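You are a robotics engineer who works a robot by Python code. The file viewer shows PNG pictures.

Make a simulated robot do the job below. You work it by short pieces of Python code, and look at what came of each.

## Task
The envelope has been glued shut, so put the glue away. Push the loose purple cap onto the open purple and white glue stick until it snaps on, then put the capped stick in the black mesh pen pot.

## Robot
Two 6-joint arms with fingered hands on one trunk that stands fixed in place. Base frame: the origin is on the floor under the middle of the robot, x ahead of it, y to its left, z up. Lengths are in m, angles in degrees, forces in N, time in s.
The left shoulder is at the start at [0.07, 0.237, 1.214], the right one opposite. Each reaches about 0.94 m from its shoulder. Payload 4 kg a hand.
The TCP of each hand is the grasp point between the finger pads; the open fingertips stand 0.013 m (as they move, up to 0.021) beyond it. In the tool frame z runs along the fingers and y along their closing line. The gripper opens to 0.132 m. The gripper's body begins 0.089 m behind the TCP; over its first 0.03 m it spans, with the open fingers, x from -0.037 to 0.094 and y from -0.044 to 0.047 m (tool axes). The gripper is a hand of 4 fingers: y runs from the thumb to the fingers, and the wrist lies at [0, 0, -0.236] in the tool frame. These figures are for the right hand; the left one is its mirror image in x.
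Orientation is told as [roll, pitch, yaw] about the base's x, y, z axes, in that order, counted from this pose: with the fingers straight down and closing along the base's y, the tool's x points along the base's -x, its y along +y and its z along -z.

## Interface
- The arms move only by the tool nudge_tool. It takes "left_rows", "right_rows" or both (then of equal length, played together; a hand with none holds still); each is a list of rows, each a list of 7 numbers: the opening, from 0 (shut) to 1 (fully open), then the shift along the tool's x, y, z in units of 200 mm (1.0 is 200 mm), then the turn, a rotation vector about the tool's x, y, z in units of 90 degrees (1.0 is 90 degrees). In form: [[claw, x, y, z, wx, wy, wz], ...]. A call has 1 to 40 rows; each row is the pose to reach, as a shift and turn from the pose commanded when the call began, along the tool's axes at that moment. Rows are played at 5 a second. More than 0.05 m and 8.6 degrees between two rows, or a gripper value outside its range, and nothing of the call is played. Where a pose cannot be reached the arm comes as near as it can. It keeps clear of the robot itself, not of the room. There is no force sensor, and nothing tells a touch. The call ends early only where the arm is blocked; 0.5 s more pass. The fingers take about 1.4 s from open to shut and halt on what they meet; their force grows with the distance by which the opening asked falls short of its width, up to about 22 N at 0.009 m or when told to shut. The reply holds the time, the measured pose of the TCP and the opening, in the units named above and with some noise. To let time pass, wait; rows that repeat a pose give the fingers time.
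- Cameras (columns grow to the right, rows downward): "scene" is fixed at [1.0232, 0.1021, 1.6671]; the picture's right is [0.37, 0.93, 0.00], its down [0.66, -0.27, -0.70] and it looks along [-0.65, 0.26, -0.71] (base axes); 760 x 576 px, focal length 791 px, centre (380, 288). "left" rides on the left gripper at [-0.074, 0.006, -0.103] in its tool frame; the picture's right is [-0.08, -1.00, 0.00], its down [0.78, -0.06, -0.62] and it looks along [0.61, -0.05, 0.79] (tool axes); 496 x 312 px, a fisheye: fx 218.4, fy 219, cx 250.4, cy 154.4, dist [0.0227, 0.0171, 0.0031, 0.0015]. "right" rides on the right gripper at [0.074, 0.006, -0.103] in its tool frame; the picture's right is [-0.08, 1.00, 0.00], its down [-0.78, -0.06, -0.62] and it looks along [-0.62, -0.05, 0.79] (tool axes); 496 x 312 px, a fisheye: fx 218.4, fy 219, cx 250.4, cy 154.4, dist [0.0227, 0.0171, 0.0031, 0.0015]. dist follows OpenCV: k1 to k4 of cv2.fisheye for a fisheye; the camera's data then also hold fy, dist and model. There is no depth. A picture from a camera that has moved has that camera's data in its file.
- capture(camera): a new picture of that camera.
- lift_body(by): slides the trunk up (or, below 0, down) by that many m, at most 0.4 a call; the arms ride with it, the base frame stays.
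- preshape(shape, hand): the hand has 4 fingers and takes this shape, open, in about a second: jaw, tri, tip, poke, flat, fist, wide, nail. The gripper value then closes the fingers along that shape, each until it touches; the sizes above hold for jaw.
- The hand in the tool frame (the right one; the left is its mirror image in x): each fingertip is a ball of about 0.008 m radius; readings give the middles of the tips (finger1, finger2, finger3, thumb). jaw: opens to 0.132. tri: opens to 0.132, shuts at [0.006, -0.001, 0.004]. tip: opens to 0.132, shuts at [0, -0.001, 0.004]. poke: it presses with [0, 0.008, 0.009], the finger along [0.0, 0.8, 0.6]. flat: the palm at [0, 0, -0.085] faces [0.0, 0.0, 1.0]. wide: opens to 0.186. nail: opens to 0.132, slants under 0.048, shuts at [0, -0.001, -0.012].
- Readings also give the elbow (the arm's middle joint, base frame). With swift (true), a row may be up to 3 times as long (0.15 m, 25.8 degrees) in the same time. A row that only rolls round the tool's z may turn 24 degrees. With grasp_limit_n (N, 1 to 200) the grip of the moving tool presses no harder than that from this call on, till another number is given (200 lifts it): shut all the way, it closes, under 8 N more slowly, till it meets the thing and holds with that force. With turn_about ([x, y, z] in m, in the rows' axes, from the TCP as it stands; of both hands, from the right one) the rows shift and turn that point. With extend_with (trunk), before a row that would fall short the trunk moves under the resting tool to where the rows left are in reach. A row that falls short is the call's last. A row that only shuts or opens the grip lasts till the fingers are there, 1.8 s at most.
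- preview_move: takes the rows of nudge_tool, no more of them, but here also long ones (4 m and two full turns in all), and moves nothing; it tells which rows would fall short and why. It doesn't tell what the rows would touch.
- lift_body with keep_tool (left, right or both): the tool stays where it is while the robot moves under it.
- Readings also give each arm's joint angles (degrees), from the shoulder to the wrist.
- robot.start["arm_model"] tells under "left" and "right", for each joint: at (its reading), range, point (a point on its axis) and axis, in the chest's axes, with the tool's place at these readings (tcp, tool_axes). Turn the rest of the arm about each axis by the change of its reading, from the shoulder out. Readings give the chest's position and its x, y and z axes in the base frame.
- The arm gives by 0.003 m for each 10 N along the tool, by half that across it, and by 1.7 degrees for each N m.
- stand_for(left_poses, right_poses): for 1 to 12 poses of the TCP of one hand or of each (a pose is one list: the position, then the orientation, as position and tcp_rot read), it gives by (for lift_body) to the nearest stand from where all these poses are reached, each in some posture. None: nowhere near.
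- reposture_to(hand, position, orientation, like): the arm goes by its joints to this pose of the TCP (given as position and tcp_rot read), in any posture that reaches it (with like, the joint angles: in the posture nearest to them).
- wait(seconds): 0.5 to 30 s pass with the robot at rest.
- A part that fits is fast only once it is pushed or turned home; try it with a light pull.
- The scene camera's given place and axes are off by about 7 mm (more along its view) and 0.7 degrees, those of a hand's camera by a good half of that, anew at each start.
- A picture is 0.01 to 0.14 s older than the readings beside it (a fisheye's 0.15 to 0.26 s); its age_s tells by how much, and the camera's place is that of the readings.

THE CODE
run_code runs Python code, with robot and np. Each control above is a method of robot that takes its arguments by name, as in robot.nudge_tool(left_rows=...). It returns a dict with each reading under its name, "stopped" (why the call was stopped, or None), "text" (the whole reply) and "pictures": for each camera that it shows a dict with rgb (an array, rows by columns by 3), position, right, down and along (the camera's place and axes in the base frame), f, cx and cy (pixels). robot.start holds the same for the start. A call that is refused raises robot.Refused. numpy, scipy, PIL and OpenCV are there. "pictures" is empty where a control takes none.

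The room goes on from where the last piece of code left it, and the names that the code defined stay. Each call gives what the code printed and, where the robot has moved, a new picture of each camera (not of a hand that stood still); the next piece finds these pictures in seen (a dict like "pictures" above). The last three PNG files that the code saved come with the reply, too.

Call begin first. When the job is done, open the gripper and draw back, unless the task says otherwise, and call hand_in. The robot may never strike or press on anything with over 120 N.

Request:
begin()

```text
The code runs in /workdir/runs/start0.
time: 0.0
left_position: [0.4075, 0.5277, 1.151]
left_tcp_rot: [0.1, -0.1, 0.0]
left_grip_width: 0.1319
left_shape: jaw
left_fingertips: [[-0.0228, 0.0733, 0.005], [0.0003, 0.0742, 0.0052], [0.0222, 0.0744, 0.0053], [0.0002, -0.0767, 0.004]]
left_joint angles: [14.6, 105.9, 0.0, 104.7, -71.0, 100.1, -75.6]
left_elbow: [0.0745, 0.5816, 1.3174]
right_position: [0.6624, 0.0386, 1.2353]
right_tcp_rot: [0.0, 0.1, 0.0]
right_grip_width: 0.1318
right_shape: jaw
right_fingertips: [[0.0236, 0.0742, 0.0044], [0.0, 0.0737, 0.0048], [-0.0229, 0.0731, 0.005], [0.0007, -0.0748, 0.0043]]
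right_joint angles: [111.5, -23.1, 0.0, 4.0, 9.0, -113.7, -64.8]
right_elbow: [0.3678, -0.0951, 1.3641]
trunk travel left (down, up): [-0.697, 0.243]
chest position: [0.0015, 0.0007, 1.2142]
chest axes: [[1.0, 0.0004, -0.0003], [-0.0004, 1.0, -0.0002], [0.0003, 0.0002, 1.0]]
at 0 s; pictures: scene, right, left
```

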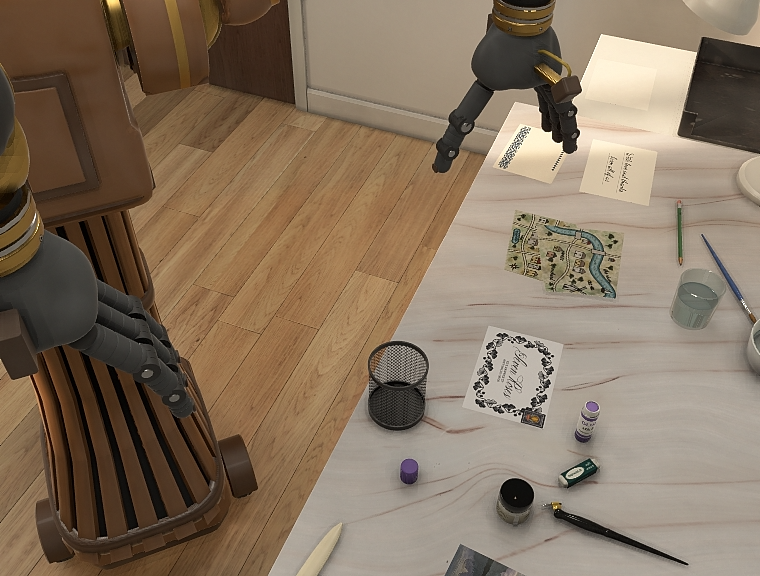

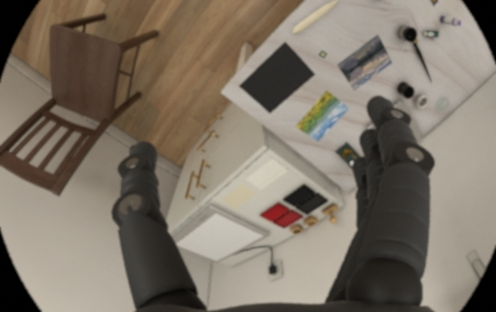

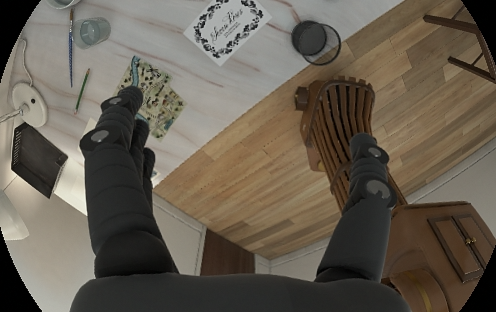

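```python
import json
from PIL import Image
s=robot.start
for k,v in s.items():
    if k not in('pictures',): print(k, v)
for c,p in s['pictures'].items():
    print(c,{k:v for k,v in p.items() if k!='rgb'})
im=Image.fromarray(s['pictures']['scene']['rgb'])
im.crop((340,310,660,560)).resize((1280,1000),Image.LANCZOS).save('a.png')
Image.fromarray(s['pictures']['right']['rgb']).resize((1488,936),Image.LANCZOS).save('b.png')
Image.fromarray(s['pictures']['left']['rgb']).resize((1488,936),Image.LANCZOS).save('c.png')
```

```text
stopped None
text time: 0.0
left_position: [0.4075, 0.5277, 1.151]
left_tcp_rot: [0.1, -0.1, 0.0]
left_grip_width: 0.1319
left_shape: jaw
left_fingertips: [[-0.0228, 0.0733, 0.005], [0.0003, 0.0742, 0.0052], [0.0222, 0.0744, 0.0053], [0.0002, -0.0767, 0.004]]
left_joint angles: [14.6, 105.9, 0.0, 104.7, -71.0, 100.1, -75.6]
left_elbow: [0.0745, 0.5816, 1.3174]
right_position: [0.6624, 0.0386, 1.2353]
right_tcp_rot: [0.0, 0.1, 0.0]
right_grip_width: 0.1318
right_shape: jaw
right_fingertips: [[0.0236, 0.0742, 0.0044], [0.0, 0.0737, 0.0048], [-0.0229, 0.0731, 0.005], [0.0007, -0.0748, 0.0043]]
right_joint angles: [111.5, -23.1, 0.0, 4.0, 9.0, -113.7, -64.8]
right_elbow: [0.3678, -0.0951, 1.3641]
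trunk travel left (down, up): [-0.697, 0.243]
chest position: [0.0015, 0.0007, 1.2142]
chest axes: [[1.0, 0.0004, -0.0003], [-0.0004, 1.0, -0.0002], [0.0003, 0.0002, 1.0]]
time 0.0
left_position [0.4075, 0.5277, 1.151]
left_tcp_rot [0.1, -0.1, 0.0]
left_grip_width 0.1319
left_shape jaw
left_fingertips [[-0.0228, 0.0733, 0.005], [0.0003, 0.0742, 0.0052], [0.0222, 0.0744, 0.0053], [0.0002, -0.0767, 0.004]]
left_joint angles [14.6, 105.9, 0.0, 104.7, -71.0, 100.1, -75.6]
left_elbow [0.0745, 0.5816, 1.3174]
right_position [0.6624, 0.0386, 1.2353]
right_tcp_rot [0.0, 0.1, 0.0]
right_grip_width 0.1318
right_shape jaw
right_fingertips [[0.0236, 0.0742, 0.0044], [0.0, 0.0737, 0.0048], [-0.0229, 0.0731, 0.005], [0.0007, -0.0748, 0.0043]]
right_joint angles [111.5, -23.1, 0.0, 4.0, 9.0, -113.7, -64.8]
right_elbow [0.3678, -0.0951, 1.3641]
trunk travel left (down, up) [-0.697, 0.243]
chest position [0.0015, 0.0007, 1.2142]
chest axes [[1.0, 0.0004, -0.0003], [-0.0004, 1.0, -0.0002], [0.0003, 0.0002, 1.0]]
arm_model {'left': {'at': [14.56, 105.91, 0.0, 104.69, -71.01, 100.13, -75.64], 'range': [[-66.0, 170.0], [-23.0, 147.0], [0.0, 0.0], [2.0, 144.0], [-164.0, 164.0], [-115.0, 115.0], [-172.0, 172.0]], 'point': [[0.0696, 0.1635, 0.0003], [0.0696, 0.2365, 0.0003], [0.0622, 0.3399, 0.0289], [0.0751, 0.5811, 0.1033], [0.185, 0.5836, 0.1326], [0.4065, 0.5269, 0.1736], [0.4065, 0.5269, 0.1186]], 'axis': [[0.0, -1.0, -0.0002], [0.9678, 0.0, 0.2517], [0.0, 0.0, 0.0], [0.2421, 0.2743, -0.9307], [-0.9537, 0.2439, -0.1762], [0.2477, 0.9688, 0.0004], [-0.0004, -0.0003, 1.0]], 'slides': [False, False, False, False, False, False, False], 'tcp': [0.4066, 0.527, -0.0628], 'tool_axes': [[-1.0, -0.0003, -0.0004], [-0.0003, 1.0, 0.0003], [0.0004, 0.0003, -1.0]]}, 'right': {'at': [111.45, -23.06, 0.0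, 4.02, 9.0, -113.69, -64.76], 'range': [[-66.0, 170.0], [-23.0, 147.0], [0.0, 0.0], [2.0, 144.0], [-164.0, 164.0], [-115.0, 115.0], [-172.0, 172.0]], 'point': [[0.0696, -0.164, 0.0002], [0.0696, -0.2369, 0.0002], [0.1617, -0.1948, 0.0365], [0.3651, -0.0966, 0.1501], [0.4689, -0.053, 0.1656], [0.6614, 0.0377, 0.2588], [0.6613, 0.0377, 0.2038]], 'axis': [[0.0, -1.0, -0.0002], [0.366, 0.0002, -0.9306], [0.0, 0.0, 0.0], [0.3645, -0.9201, 0.1432], [0.8285, 0.3906, 0.4012], [0.4265, -0.9045, 0.0], [-0.0006, -0.0002, -1.0]], 'slides': [False, False, False, False, False, False, False], 'tcp': [0.6612, 0.0376, 0.0225], 'tool_axes': [[-1.0, -0.0001, 0.0006], [-0.0001, 1.0, -0.0002], [-0.0006, -0.0002, -1.0]]}}
scene {'position': array([1.0232, 0.1021, 1.6671]), 'right': array([0.3749, 0.9271, 0.    ]), 'down': array([ 0.6624, -0.2679, -0.6996]), 'along': array([-0.6486,  0.2623, -0.7145]), 'f': 791.3, 'cx': 380.0, 'cy': 288.0, 'age_s': 0.055}
right {'position': array([0.5873, 0.0432, 1.3407]), 'right': array([ 0.0766,  0.997 , -0.0011]), 'down': array([ 0.7863, -0.0598,  0.615 ]), 'along': array([ 0.6132, -0.048 , -0.7886]), 'f': 218.4, 'cx': 250.4, 'cy': 154.4, 'fy': 219.0, 'dist': array([0.0227, 0.0171, 0.0031, 0.0015]), 'model': 'fisheye', 'age_s': 0.214}
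left {'position': array([0.4821, 0.5341, 1.2528]), 'right': array([ 7.770e-02, -9.969e-01,  8.000e-04]), 'down': array([-0.785 , -0.0606,  0.6166]), 'along': array([-0.6147, -0.0485, -0.7873]), 'f': 218.4, 'cx': 250.4, 'cy': 154.4, 'fy': 219.0, 'dist': array([0.0227, 0.0171, 0.0031, 0.0015]), 'model': 'fisheye', 'age_s': 0.206}
at 0 s; pictures: a.png, b.png, c.png
```

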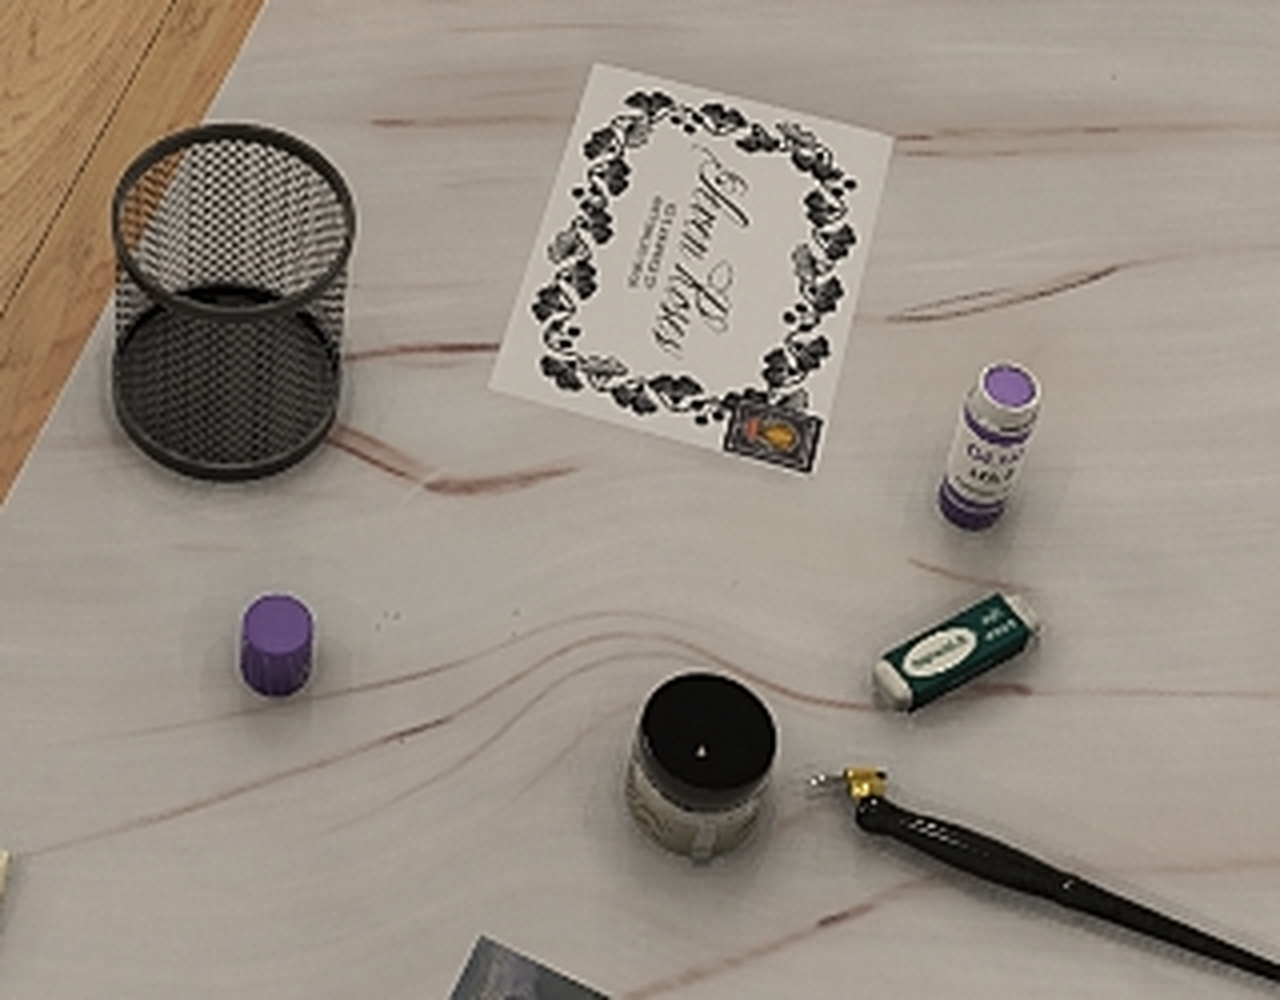

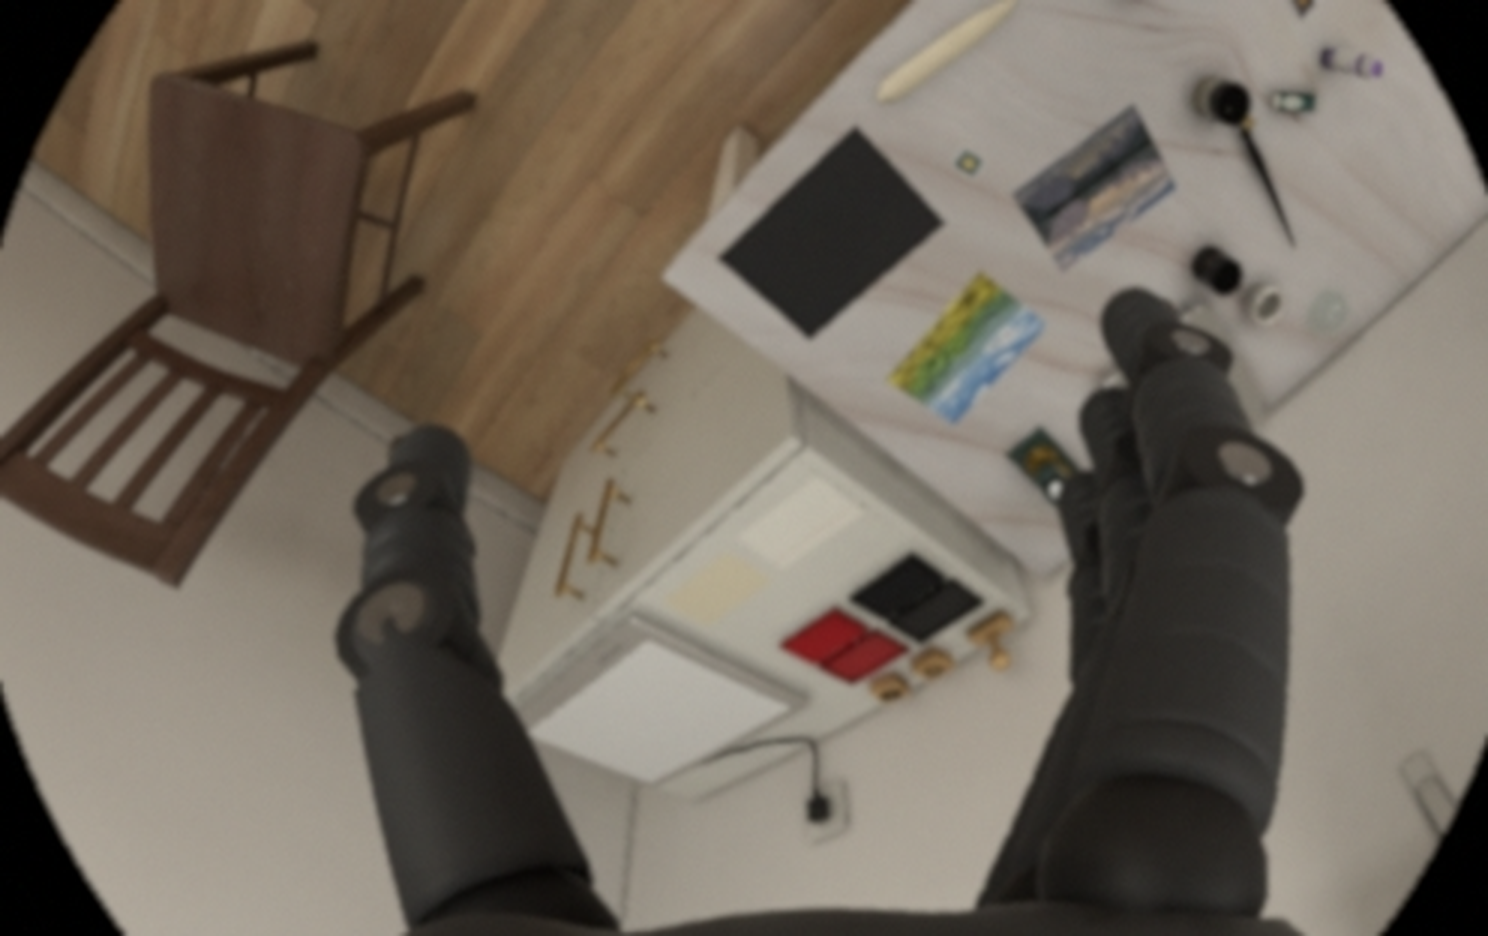

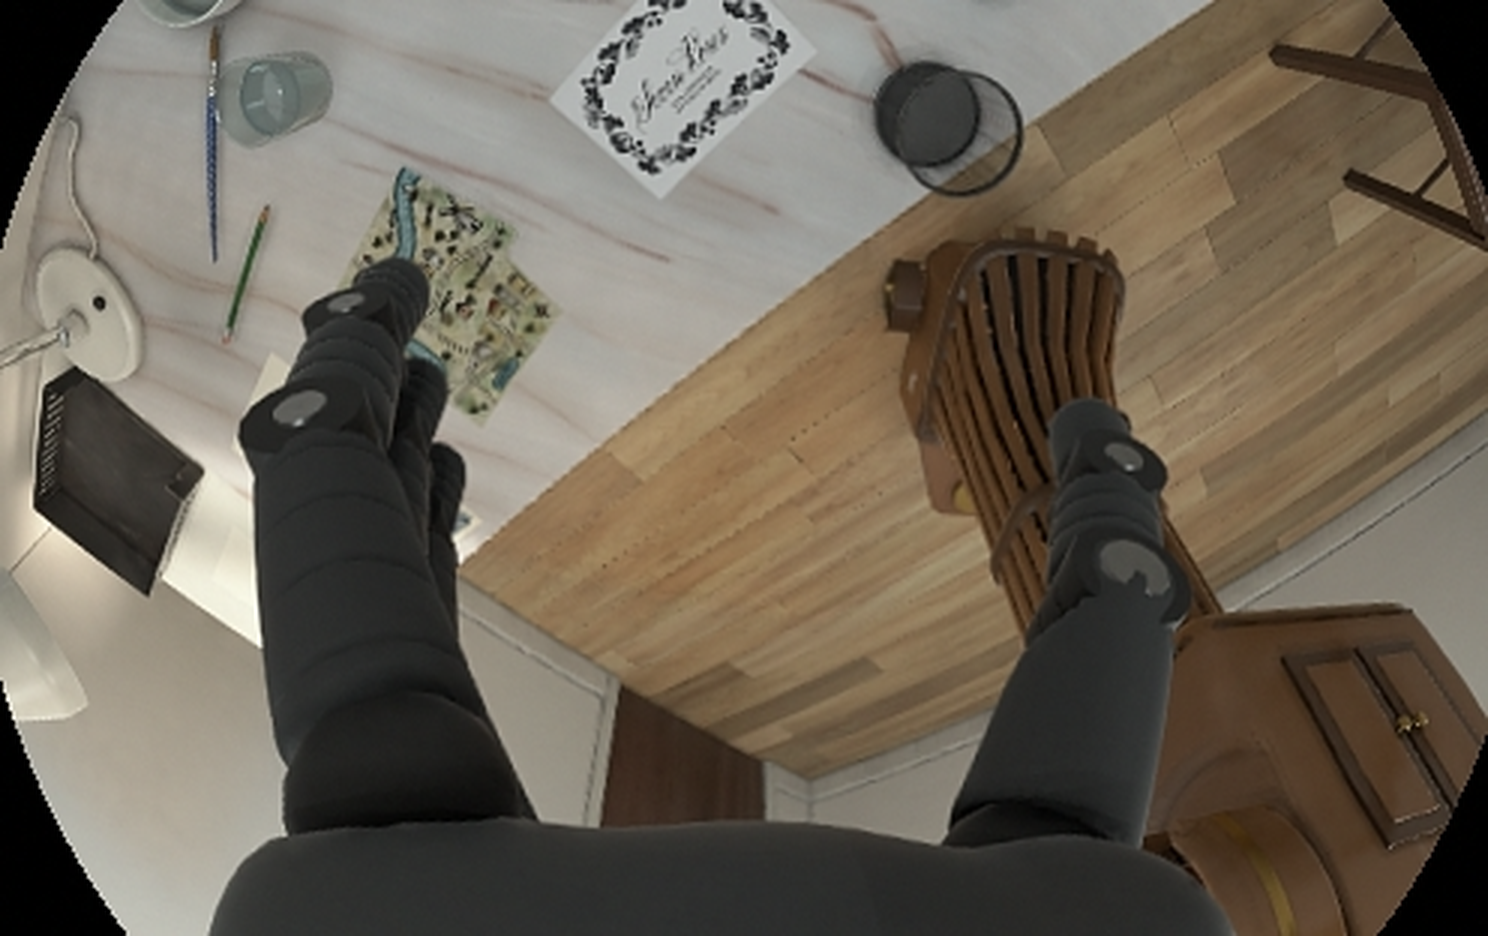

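```python
import cv2
from scipy.spatial.transform import Rotation as Rot
def ray(p,u,v):
    if p.get('model')=='fisheye':
        K=np.array([[p['f'],0,p['cx']],[0,p['fy'],p['cy']],[0,0,1.]])
        xd=(u-p['cx'])/p['f']; yd=(v-p['cy'])/p['fy']; td=np.hypot(xd,yd); t=td; k=p['dist']
        for i in range(30):
            t=t-(t*(1+k[0]*t**2+k[1]*t**4+k[2]*t**6+k[3]*t**8)-td)/(1+3*k[0]*t**2+5*k[1]*t**4+7*k[2]*t**6+9*k[3]*t**8)
        d=np.array([np.sin(t)*xd/td,np.sin(t)*yd/td,np.cos(t)])
    else:
        d=np.array([(u-p['cx'])/p['f'],(v-p['cy'])/p['f'],1.])
    d=d[0]*p['right']+d[1]*p['down']+d[2]*p['along']
    return np.array(p['position']),d/np.linalg.norm(d)
def proj(p,X):
    X=np.asarray(X,float); D=X-p['position']
    x=D@p['right'];y=D@p['down'];z=D@p['along']
    if p.get('model')=='fisheye':
        r=np.hypot(x,y);t=np.arctan2(r,z);k=p['dist']
        td=t*(1+k[0]*t**2+k[1]*t**4+k[2]*t**6+k[3]*t**8)
        return np.stack([p['cx']+p['f']*td*x/r,p['cy']+p['fy']*td*y/r],-1)
    return np.stack([p['cx']+p['f']*x/z,p['cy']+p['f']*y/z],-1)
def tri(rs):
    A=np.zeros((3,3));b=np.zeros(3)
    for o,d in rs:
        M=np.eye(3)-np.outer(d,d);A+=M;b+=M@o
    X=np.linalg.solve(A,b)
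    return X,[round(float(np.linalg.norm(np.cross(X-o,d))),4) for o,d in rs]
def onz(p,u,v,z):
    o,d=ray(p,u,v);return o+d*(z-o[2])/d[2]
np.set_printoptions(precision=4,suppress=True)
S0=s['pictures']['scene'];L0=s['pictures']['left'];R0=s['pictures']['right']
sc=lambda x,y:(340+(x+.5)/4-.5,310+(y+.5)/4-.5)
t3=lambda x,y:((x+.5)/3-.5,(y+.5)/3-.5)
for a,b in [((895,135),(551,99)),((595,63),(661,199)),((488,386),(817,50)),((233,222),(962,132)),((228,381),(927,114))]:
    print(tri([ray(S0,*sc(*a)),ray(L0,*t3(*b))]))
print('stick top',tri([ray(S0,*sc(1010,386)),ray(R0,*t3(1377,68))]))
print('ink top',tri([ray(S0,*sc(708,735)),ray(R0,*t3(1230,102))]))
print('eraser',tri([ray(S0,*sc(955,645)),ray(R0,*t3(1293,102))]))
```

```text
(array([0.4149, 0.6628, 0.7579]), [0.0153, 0.0153])
(array([0.329 , 0.5831, 0.7358]), [0.016, 0.016])
(array([0.4558, 0.4731, 0.7407]), [0.0155, 0.0155])
(array([0.4198, 0.3849, 0.8293]), [0.0138, 0.0138])
(array([0.4183, 0.3855, 0.7383]), [0.0137, 0.0137])
stick top (array([0.5781, 0.5684, 0.8634]), [0.0047, 0.0047])
ink top (array([0.6335, 0.4374, 0.8283]), [0.0055, 0.0055])
eraser (array([0.6251, 0.5316, 0.8053]), [0.0041, 0.0041])
at 0 s; pictures: none, as the robot has not moved
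```

```python
import pickle
RZ=np.diag([-1.,1,-1])
def rpy2R(r): return Rot.from_euler('xyz',r,degrees=True).as_matrix()@RZ
def R2rpy(R): return Rot.from_matrix(R@RZ).as_euler('xyz',degrees=True)
cmd={h:[np.array(s[h+'_position']),rpy2R([0,0,0]),1.0] for h in('left','right')}
last=s
def mkrows(h,wps,step=0.03,astep=7):
    p0,R0_,g0=cmd[h]; rows=[]; pp,Rp,gp=p0,R0_,g0
    for p,R,g in wps:
        p=np.array(p,float)
        rv=Rot.from_matrix(Rp.T@R).as_rotvec()
        n=max(1,int(np.ceil(np.linalg.norm(p-pp)/step-1e-6)),int(np.ceil(np.degrees(np.linalg.norm(rv))/astep-1e-6)))
        for i in range(1,n+1):
            pi=pp+(p-pp)*i/n; Ri=Rp@Rot.from_rotvec(rv*i/n).as_matrix()
            rows.append([float(g)]+list(R0_.T@(pi-p0)/0.2)+list(Rot.from_matrix(R0_.T@Ri).as_rotvec()/(np.pi/2)))
        pp,Rp,gp=p,R,g
    return [[float(x) for x in r] for r in rows],[pp,Rp,gp]
def show(r,h):
    print(h,'t',r['time'],'pos',r[h+'_position'],'rot',r[h+'_tcp_rot'],'w',r[h+'_grip_width'],'q',r[h+'_joint angles'],'stop',r['stopped'])
def move(h,p=None,rpy=None,g=None,step=0.03,astep=7,quiet=False,**kw):
    global last
    p=cmd[h][0] if p is None else p
    R=cmd[h][1] if rpy is None else (rpy if np.ndim(rpy)==2 else rpy2R(rpy))
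    g=cmd[h][2] if g is None else g
    rows,new=mkrows(h,[(p,R,g)],step,astep)
    r=robot.nudge_tool(**{h+'_rows':rows},**kw); last=r
    cmd[h]=new
    if not quiet or r['stopped']: show(r,h)
    if r['stopped']: print(r['text'])
    return r
def prev(h,p,rpy):
    rows,new=mkrows(h,[(p,rpy2R(rpy),cmd[h][2])],0.04,8)
    r=robot.preview_move(**{h+'_rows':rows}); print(r['text']); return r
shots={}
def shot(name,cam='left'):
    r=robot.capture(camera=cam); p=dict(r['pictures'][cam]); p['read']={k:v for k,v in r.items() if k not in('pictures','text')}
    shots[name]=p; return p
def save(p,fn,box=None,k=3):
    im=Image.fromarray(p['rgb'])
    if box: im=im.crop(box)
    im.resize((int(im.width*k),int(im.height*k)),Image.BICUBIC).save(fn)
prev('left',[0.56,0.46,1.0],[0,0,0])
for yaw in (-90,-45,0,45,90,135,180):
    print(yaw,robot.stand_for(left_poses=[[0.52,0.35,0.77,0,0,yaw],[0.55,0.58,0.85,0,0,yaw],[0.55,0.58,0.95,0,0,yaw],[0.42,0.385,0.95,0,0,yaw]])['text'])
```

```text
every row is in reach
left fingertips at the last pose, as now bent (base frame): [[0.582, 0.534, 0.995], [0.559, 0.534, 0.995], [0.536, 0.534, 0.995], [0.56, 0.384, 0.996]]
-90 by: 0.0
-45 by: 0.0
0 by: 0.0
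45 by: 0.0
90 by: 0.0
135 by: 0.0
180 by: 0.0
at 0 s; pictures: scene
```

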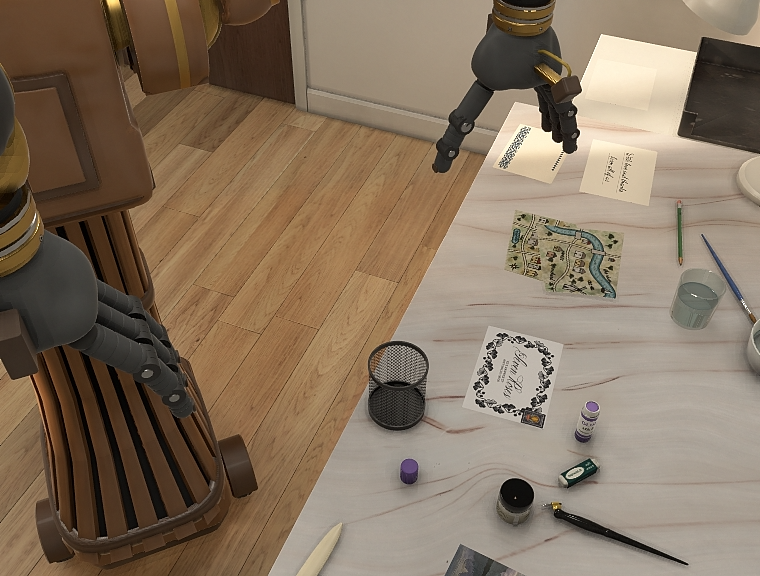

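```python
move('left',[0.60,0.47,1.02],[0,0,0])
robot.wait(seconds=0.5)
p=shot('l1'); save(p,'a.png'); shot('s1','scene')
move('left',[0.62,0.55,0.96],[0,0,0])
robot.wait(seconds=0.5)
p=shot('l2'); save(p,'b.png'); shot('s2','scene')
move('left',[0.58,0.36,0.95],[0,0,0])
robot.wait(seconds=0.5)
p=shot('l3'); save(p,'c.png'); shot('s3','scene');print(p['read'])
```

```text
left t 2.9 pos [0.5822, 0.473, 1.0294] rot [0.1, -0.1, 0.1] w 0.132 q [-38.9, 146.5, 0.0, 82.7, -30.7, 57.2, -94.5] stop None
left t 5.6 pos [0.6103, 0.5539, 0.9677] rot [-0.1, 0.1, -0.1] w 0.132 q [-53.3, 143.2, 0.0, 65.0, -24.8, 58.4, -107.4] stop None
left t 7.5 pos [0.5861, 0.473, 0.9638] rot [-0.2, -0.2, 0.0] w 0.132 q [-46.2, 146.6, 0.0, 82.7, -29.5, 49.7, -95.4] stop None
{'stopped': None, 'taken': ''}
at 8 s; pictures: scene, left, a.png, b.png, c.png
```

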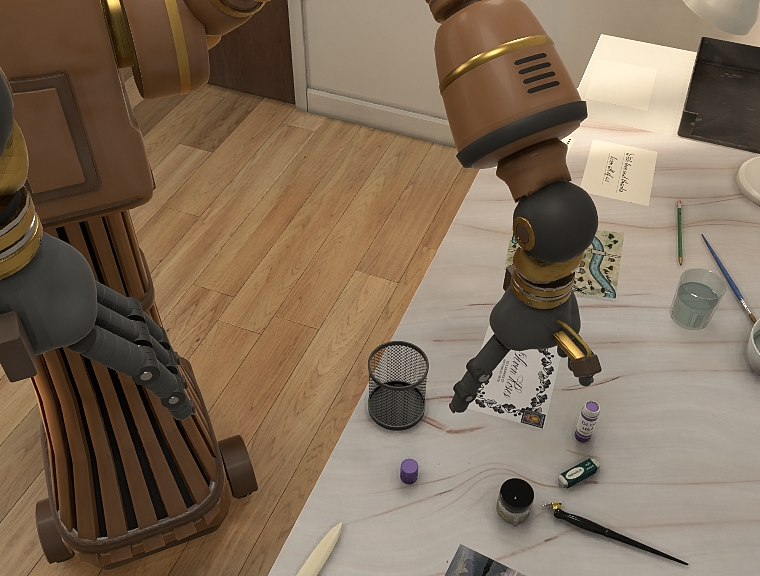

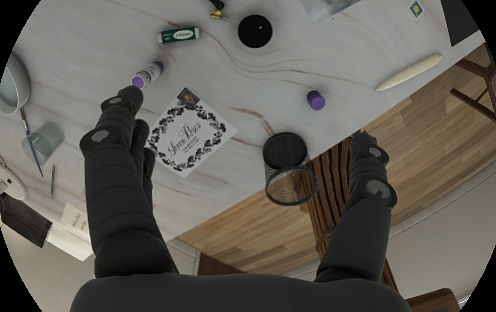

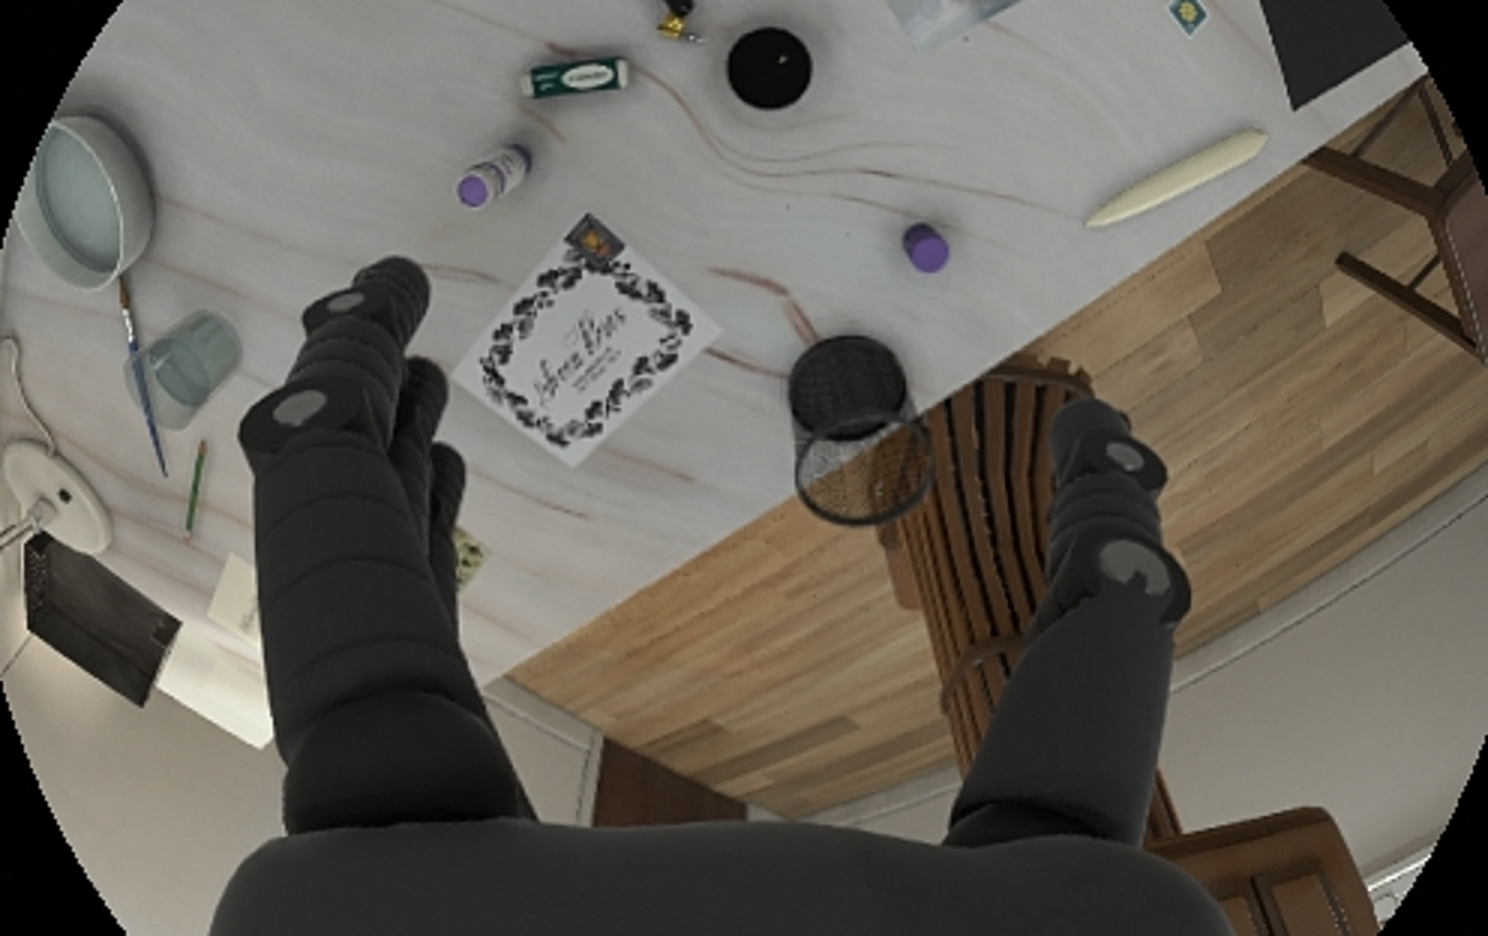

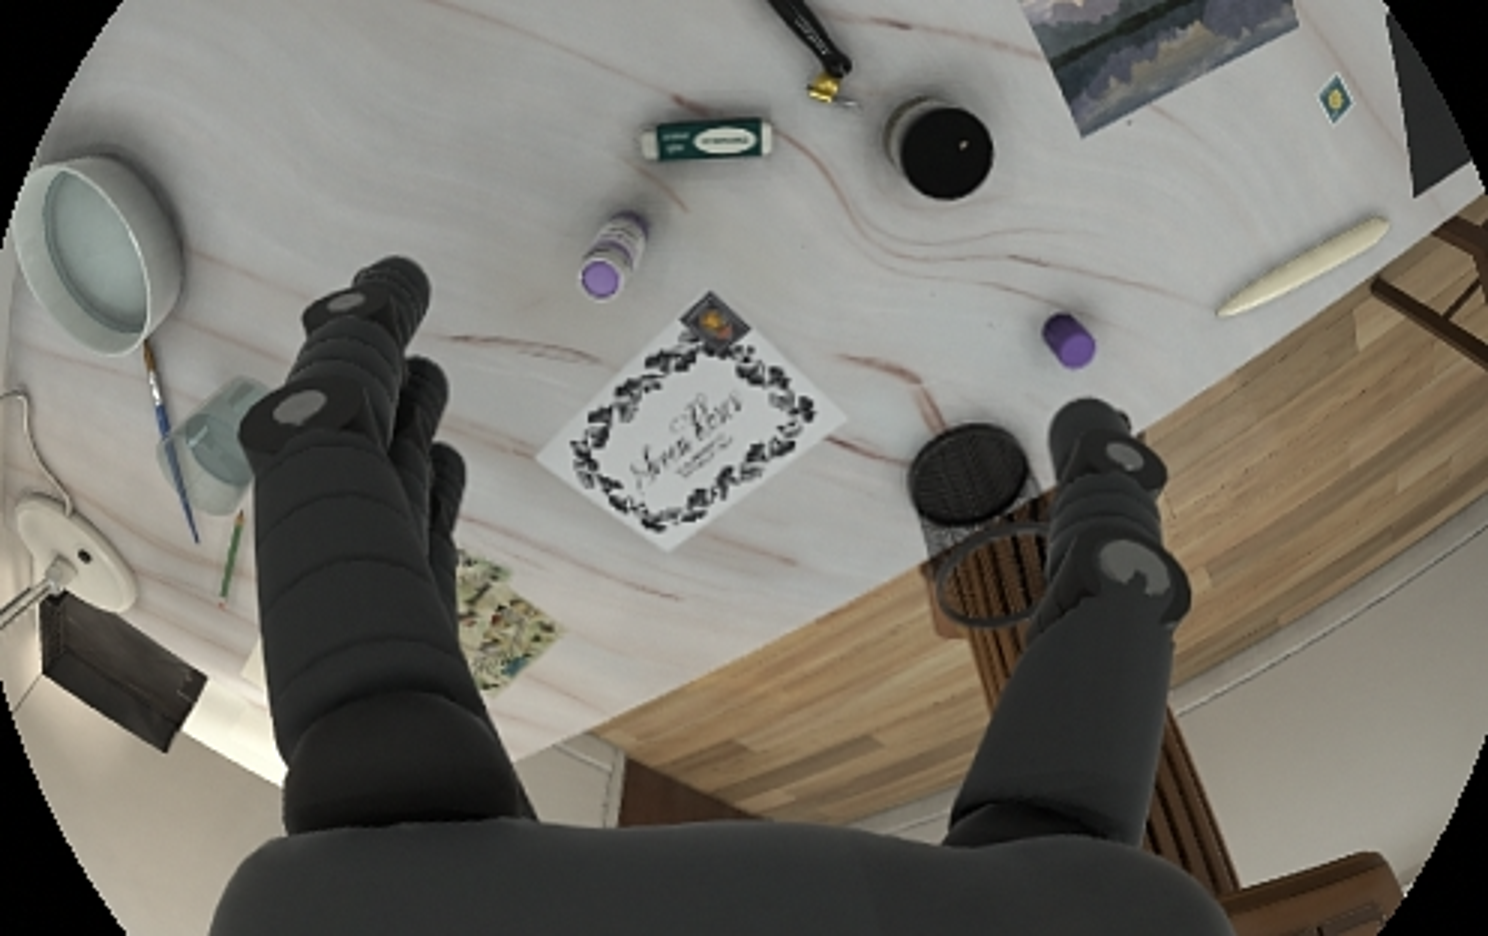

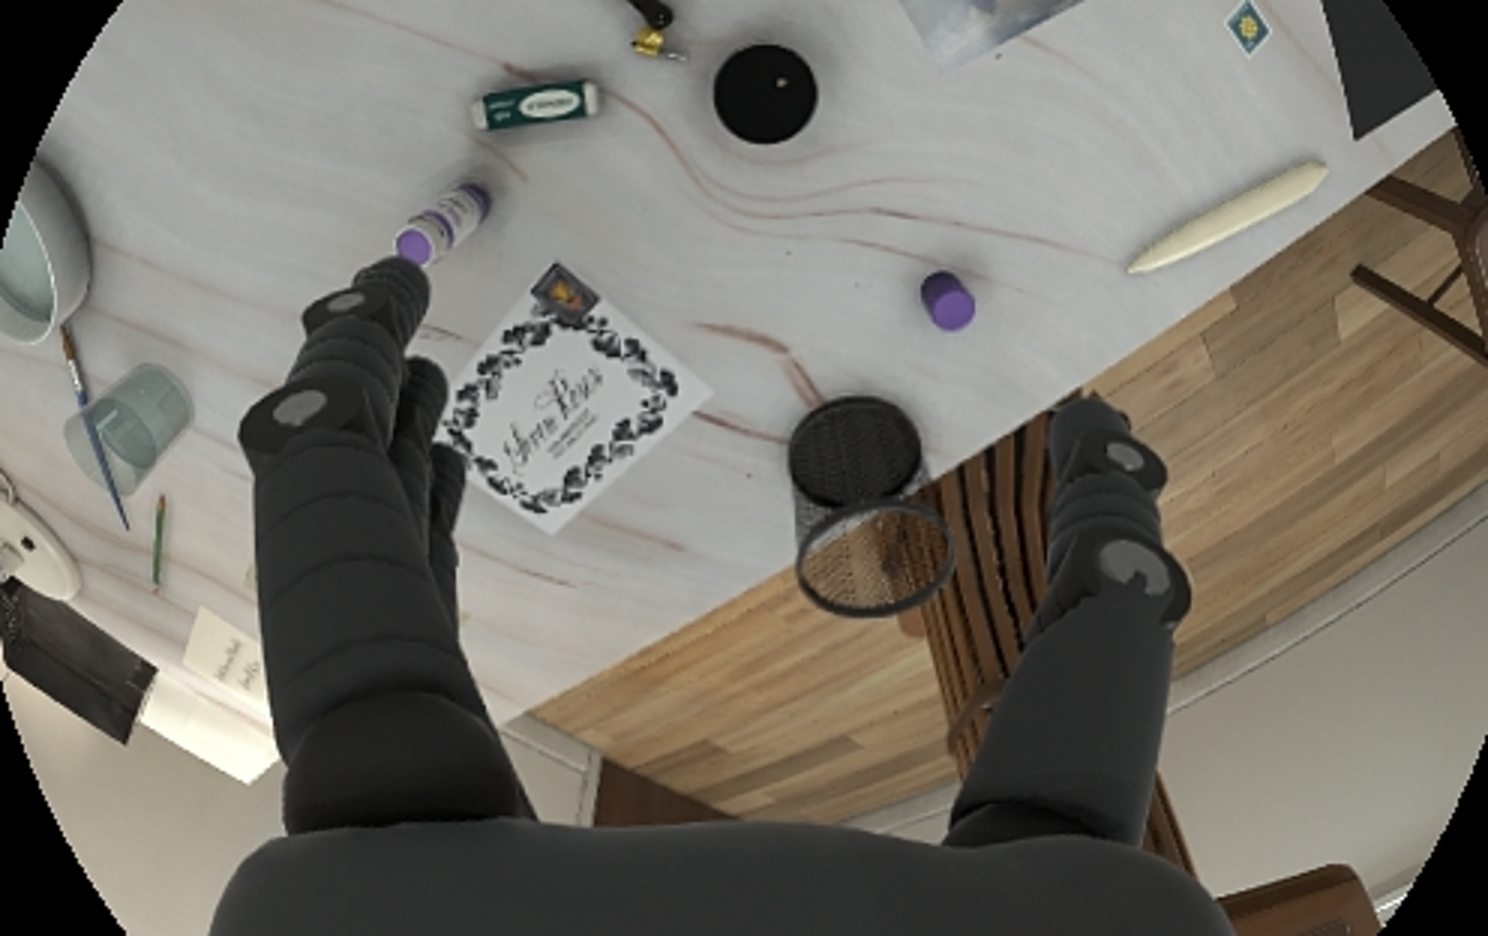

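```python
print(last['text'])
from scipy.optimize import least_squares
AM=s['arm_model']
def fk(h,q,chest=None,allp=False):
    m=AM[h]; R=np.eye(3); t=np.zeros(3); pts=[]
    for i in range(7):
        a=np.array(m['axis'][i]); p=np.array(m['point'][i])
        pts.append(R@p+t)
        if np.linalg.norm(a)<.5: continue
        Ri=Rot.from_rotvec(a/np.linalg.norm(a)*np.radians(q[i]-m['at'][i])).as_matrix()
        t=R@(p-Ri@p)+t; R=R@Ri
    c=np.array([0.0015,0.0007,1.2142]) if chest is None else np.array(chest)
    P=R@np.array(m['tcp'])+t+c; Rt=R@np.array(m['tool_axes']).T
    if allp: return P,Rt,np.array(pts)+c
    return P,Rt
P,Rt=fk('left',last['left_joint angles'],last['chest position']);print(P,R2rpy(Rt))
def iks(h,p,rpy,dz=0,n=25):
    R=rpy2R(rpy) if np.ndim(rpy)==1 else rpy; rg=np.array(AM[h]['range']); idx=[0,1,3,4,5,6]; out=[]; rng=np.random.default_rng(0)
    ch=[0.0015,0.0007,1.2142+dz]
    def f(x):
        q=np.zeros(7);q[idx]=x;P,Rt=fk(h,q,ch)
        return np.r_[(P-p)*5,Rot.from_matrix(Rt.T@R).as_rotvec()]
    for i in range(n):
        r=least_squares(f,rng.uniform(rg[idx,0],rg[idx,1]),bounds=(rg[idx,0],rg[idx,1]),max_nfev=60)
        if r.cost<1e-7 and not any(np.abs(r.x-o).max()<2 for o in out): out.append(r.x)
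    res=[]
    for x in out:
        q=np.zeros(7);q[idx]=x;res.append(q)
    return res
for dz in (0,0.15,-0.15):
  for p in ([0.52,0.35,0.77],[0.55,0.58,0.85],[0.42,0.385,0.95]):
    for q in iks('left',np.array(p),[0,0,0],dz,12): print(dz,p,q.round(0),fk('left',q,[0,0,1.214+dz],True)[2][3].round(2))
```

```text
time: 7.5
left_position: [0.5861, 0.473, 0.9638]
left_tcp_rot: [-0.2, -0.2, 0.0]
left_grip_width: 0.132
left_shape: jaw
left_fingertips: [[-0.0228, 0.0733, 0.005], [0.0003, 0.0742, 0.0052], [0.0222, 0.0744, 0.0053], [0.0002, -0.0767, 0.004]]
left_joint angles: [-46.2, 146.6, 0.0, 82.7, -29.5, 49.7, -95.4]
left_elbow: [0.3077, 0.4323, 1.3983]
left hand out of reach, approached as far as the arm can: row 4 (row 4: joint 2 at its end (1 is at the shoulder); short by 0.029 m and 0.0 degrees)
right_position: [0.6629, 0.0366, 1.2346]
right_tcp_rot: [0.0, 0.2, 0.1]
right_grip_width: 0.1318
right_shape: jaw
right_fingertips: [[0.0236, 0.0742, 0.0044], [0.0, 0.0737, 0.0048], [-0.0229, 0.0731, 0.005], [0.0007, -0.0748, 0.0043]]
right_joint angles: [111.2, -23.0, 0.0, 4.5, 8.9, -113.9, -64.8]
right_elbow: [0.3645, -0.0982, 1.3627]
left joints allow a turn about the tool's z of: [70.0, -260.0]
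trunk travel left (down, up): [-0.697, 0.243]
chest position: [-0.0002, -0.0001, 1.2135]
chest axes: [[1.0, -0.0009, -0.0005], [0.0009, 1.0, 0.0], [0.0005, 0.0, 1.0]]
[0.5852 0.4739 0.9635] [-0.198  -0.362   0.0384]
0 [0.52, 0.35, 0.77] [  16.   19.    0.   98.   20. -113.   93.] [0.19 0.35 0.9 ]
0 [0.55, 0.58, 0.85] [ -61.  136.    0.   72.  -30.   44. -108.] [0.31 0.49 1.31]
0 [0.55, 0.58, 0.85] [  31.   44.    0.   72.   39. -107.   77.] [0.23 0.49 1.01]
0 [0.55, 0.58, 0.85] [-61. 136.   0.  72. 150. -44.  72.] [0.31 0.49 1.31]
0 [0.42, 0.385, 0.95] [-24. 129.   0. 125. 108. -49. 127.] [0.19 0.52 1.41]
0 [0.42, 0.385, 0.95] [-24. 129.   0. 125. -72.  49. -53.] [0.19 0.52 1.41]
0.15 [0.52, 0.35, 0.77] [ 13.  14.   0.  78.  14. -91.  87.] [0.18 0.32 1.03]
0.15 [0.55, 0.58, 0.85] [ 28.  36.   0.  54.  31. -88.  70.] [0.23 0.45 1.12]
0.15 [0.42, 0.385, 0.95] [  -0.   40.    0.  117. -137.  110.  -72.] [0.1  0.47 1.09]
0.15 [0.42, 0.385, 0.95] [-54. 140.   0. 117.  95. -22. 140.] [0.31 0.47 1.5 ]
0.15 [0.42, 0.385, 0.95] [-54. 140.   0. 117. -85.  22. -40.] [0.31 0.47 1.5 ]
0.15 [0.42, 0.385, 0.95] [  -0.   40.    0.  117.   43. -110.  108.] [0.1  0.47 1.09]
-0.15 [0.55, 0.58, 0.85] [ -40.  133.    0.   76.  -40.   60. -101.] [0.25 0.5  1.23]
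-0.15 [0.42, 0.385, 0.95] [ -4. 135.   0. 121. -52.  65. -66.] [0.12 0.49 1.31]
-0.15 [0.42, 0.385, 0.95] [ -4. 135.   0. 121. 128. -65. 114.] [0.12 0.49 1.31]
at 8 s; pictures: none, as the robot has not moved
```

```python
def sync(h,r=None):
    r=r or last
    cmd[h][0]=np.array(r[h+'_position']); cmd[h][1]=rpy2R(r[h+'_tcp_rot'])
for dz in (0.18,0.22):
  for p in ([0.52,0.35,0.77],[0.55,0.58,0.85],[0.42,0.385,0.95],[0.62,0.58,0.95],[0.55,0.47,1.05],[0.50,0.50,1.10]):
    for q in iks('left',np.array(p),[0,0,0],dz,14):
        if q[1]<90 and q[5]<0: print(dz,p,q.round(0),fk('left',q,[0,0,1.214+dz],True)[2][3].round(2))
last=robot.lift_body(by=0.2); show(last,'left'); show(last,'right'); print(last['chest position'])
```

```text
0.18 [0.52, 0.35, 0.77] [ 13.  13.   0.  72.  13. -86.  86.] [0.18 0.32 1.06]
0.18 [0.55, 0.58, 0.85] [ 29.  34.   0.  48.  30. -84.  68.] [0.24 0.44 1.15]
0.18 [0.42, 0.385, 0.95] [  -2.   37.    0.  114.   39. -107.  105.] [0.09 0.45 1.11]
0.18 [0.62, 0.58, 0.95] [ 47.  32.   0.  40.  22. -91.  66.] [0.31 0.43 1.21]
0.22 [0.52, 0.35, 0.77] [ 15.  12.   0.  63.  12. -79.  84.] [0.19 0.31 1.1 ]
0.22 [0.55, 0.58, 0.85] [ 33.  32.   0.  37.  27. -76.  64.] [0.26 0.43 1.2 ]
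0.22 [0.42, 0.385, 0.95] [  -3.   33.    0.  110.   34. -103.  101.] [0.08 0.43 1.13]
0.22 [0.62, 0.58, 0.95] [ 49.  31.   0.  29.  20. -83.  63.] [0.32 0.42 1.26]
0.22 [0.55, 0.47, 1.05] [  25.   35.    0.   87.   34. -112.   88.] [0.22 0.44 1.18]
0.22 [0.5, 0.5, 1.1] [  19.   49.    0.   97.   51. -113.   95.] [0.18 0.51 1.22]
left t 10.9 pos [0.5864, 0.4737, 1.1618] rot [-0.3, -0.1, 0.1] w 0.132 q [-46.4, 146.7, 0.0, 82.5, -29.3, 49.8, -95.6] stop None
right t 10.9 pos [0.6634, 0.0381, 1.4348] rot [-0.1, 0.3, 0.1] w 0.1318 q [111.4, -23.1, 0.0, 4.1, 8.9, -113.7, -64.8] stop None
[0.0014, 0.0008, 1.4134]
at 11 s; pictures: scene, right, left
```

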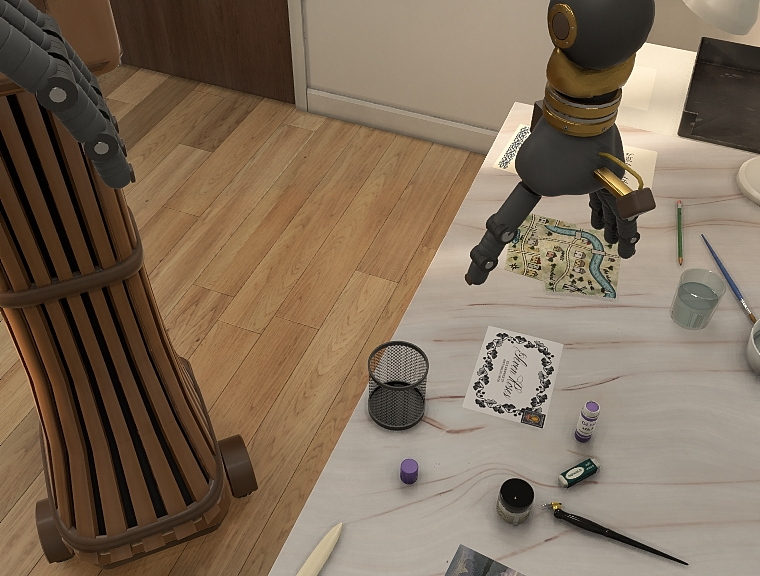

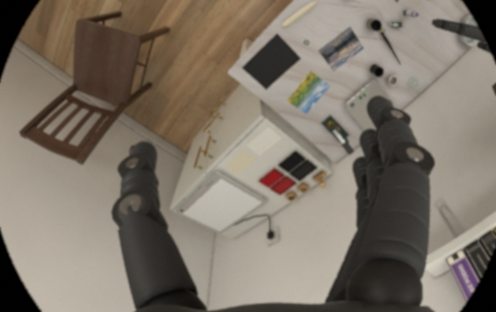

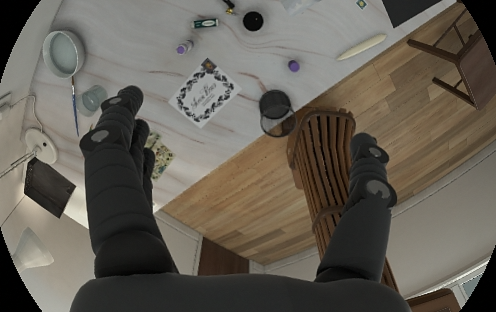

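```python
shots['l4']=dict(seen['left']); shots['l4']['read']=last; shots['s4']=dict(seen['scene'])
print('lamp',tri([ray(shots['l4'],40,262),ray(shots['l3'],-1+4,250) if 0 else ray(S0,715,15)]))
print('lamp',tri([ray(shots['l4'],42,262),ray(L0,22,236)]))
q0=np.array(last['left_joint angles'])
qs=[q for q in iks('left',np.array([0.57,0.47,1.02]),[0,0,0],0.2,14) if q[1]<90 and q[5]<0]; print(qs)
for t in np.linspace(0,1,11):
    P,Rt,pts=fk('left',q0+(qs[0]-q0)*t,last['chest position'],True); print(P.round(2),pts[5].round(2),pts[3].round(2))
```

```text
lamp (array([0.2616, 0.8981, 1.1642]), [0.0027, 0.0027])
lamp (array([-0.0011,  1.1654,  1.089 ]), [0.0066, 0.0066])
[array([  28.3333,   31.7457,    0.    ,   81.1048,   29.6816, -110.7013,
         85.0104])]
[0.59 0.47 1.16] [0.59 0.48 1.4 ] [0.31 0.43 1.6 ]
[0.65 0.52 1.21] [0.55 0.54 1.42] [0.26 0.49 1.59]
[0.69 0.58 1.28] [0.51 0.6  1.43] [0.2  0.54 1.57]
[0.69 0.67 1.33] [0.47 0.64 1.42] [0.15 0.57 1.52]
[0.66 0.75 1.35] [0.44 0.67 1.39] [0.12 0.59 1.47]
[0.61 0.82 1.32] [0.43 0.68 1.35] [0.1 0.6 1.4]
[0.57 0.85 1.25] [0.43 0.67 1.31] [0.1  0.59 1.34]
[0.54 0.82 1.16] [0.45 0.64 1.28] [0.12 0.57 1.27]
[0.54 0.74 1.07] [0.48 0.6  1.25] [0.15 0.53 1.22]
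[0.56 0.61 1.02] [0.53 0.54 1.24] [0.19 0.48 1.18]
[0.57 0.47 1.02] [0.57 0.47 1.26] [0.24 0.43 1.16]
at 11 s; pictures: none, as the robot has not moved
```

```python
try:
    last=robot.reposture_to(hand='left',position=[0.57,0.47,1.02],orientation=[0,0,0],like=[float(x) for x in qs[0]]); print(last['text'])
    cmd['left'][0]=np.array([0.57,0.47,1.02]);cmd['left'][1]=rpy2R([0,0,0])
except robot.Refused as e: print('refused',e)
```

```text
time: 19.3
left_position: [0.5702, 0.4716, 1.0206]
left_tcp_rot: [-0.2, -0.2, 0.1]
left_grip_width: 0.132
left_shape: jaw
left_fingertips: [[-0.0228, 0.0733, 0.005], [0.0003, 0.0742, 0.0052], [0.0222, 0.0744, 0.0053], [0.0002, -0.0767, 0.004]]
left_joint angles: [28.4, 31.9, 0.0, 81.0, 29.9, -110.5, 85.0]
left_elbow: [0.2435, 0.4238, 1.161]
right_position: [0.6631, 0.0395, 1.4355]
right_tcp_rot: [0.0, 0.2, 0.2]
right_grip_width: 0.1318
right_shape: jaw
right_fingertips: [[0.0236, 0.0742, 0.0044], [0.0, 0.0737, 0.0048], [-0.0229, 0.0731, 0.005], [0.0007, -0.0748, 0.0043]]
right_joint angles: [111.7, -23.1, 0.0, 3.4, 9.1, -113.3, -64.8]
right_elbow: [0.3649, -0.0982, 1.5661]
trunk travel left (down, up): [-0.897, 0.043]
chest position: [0.0018, -0.0003, 1.4149]
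chest axes: [[1.0, 0.0007, -0.0005], [-0.0007, 1.0, -0.0001], [0.0005, 0.0001, 1.0]]
at 19 s; pictures: scene, left
```

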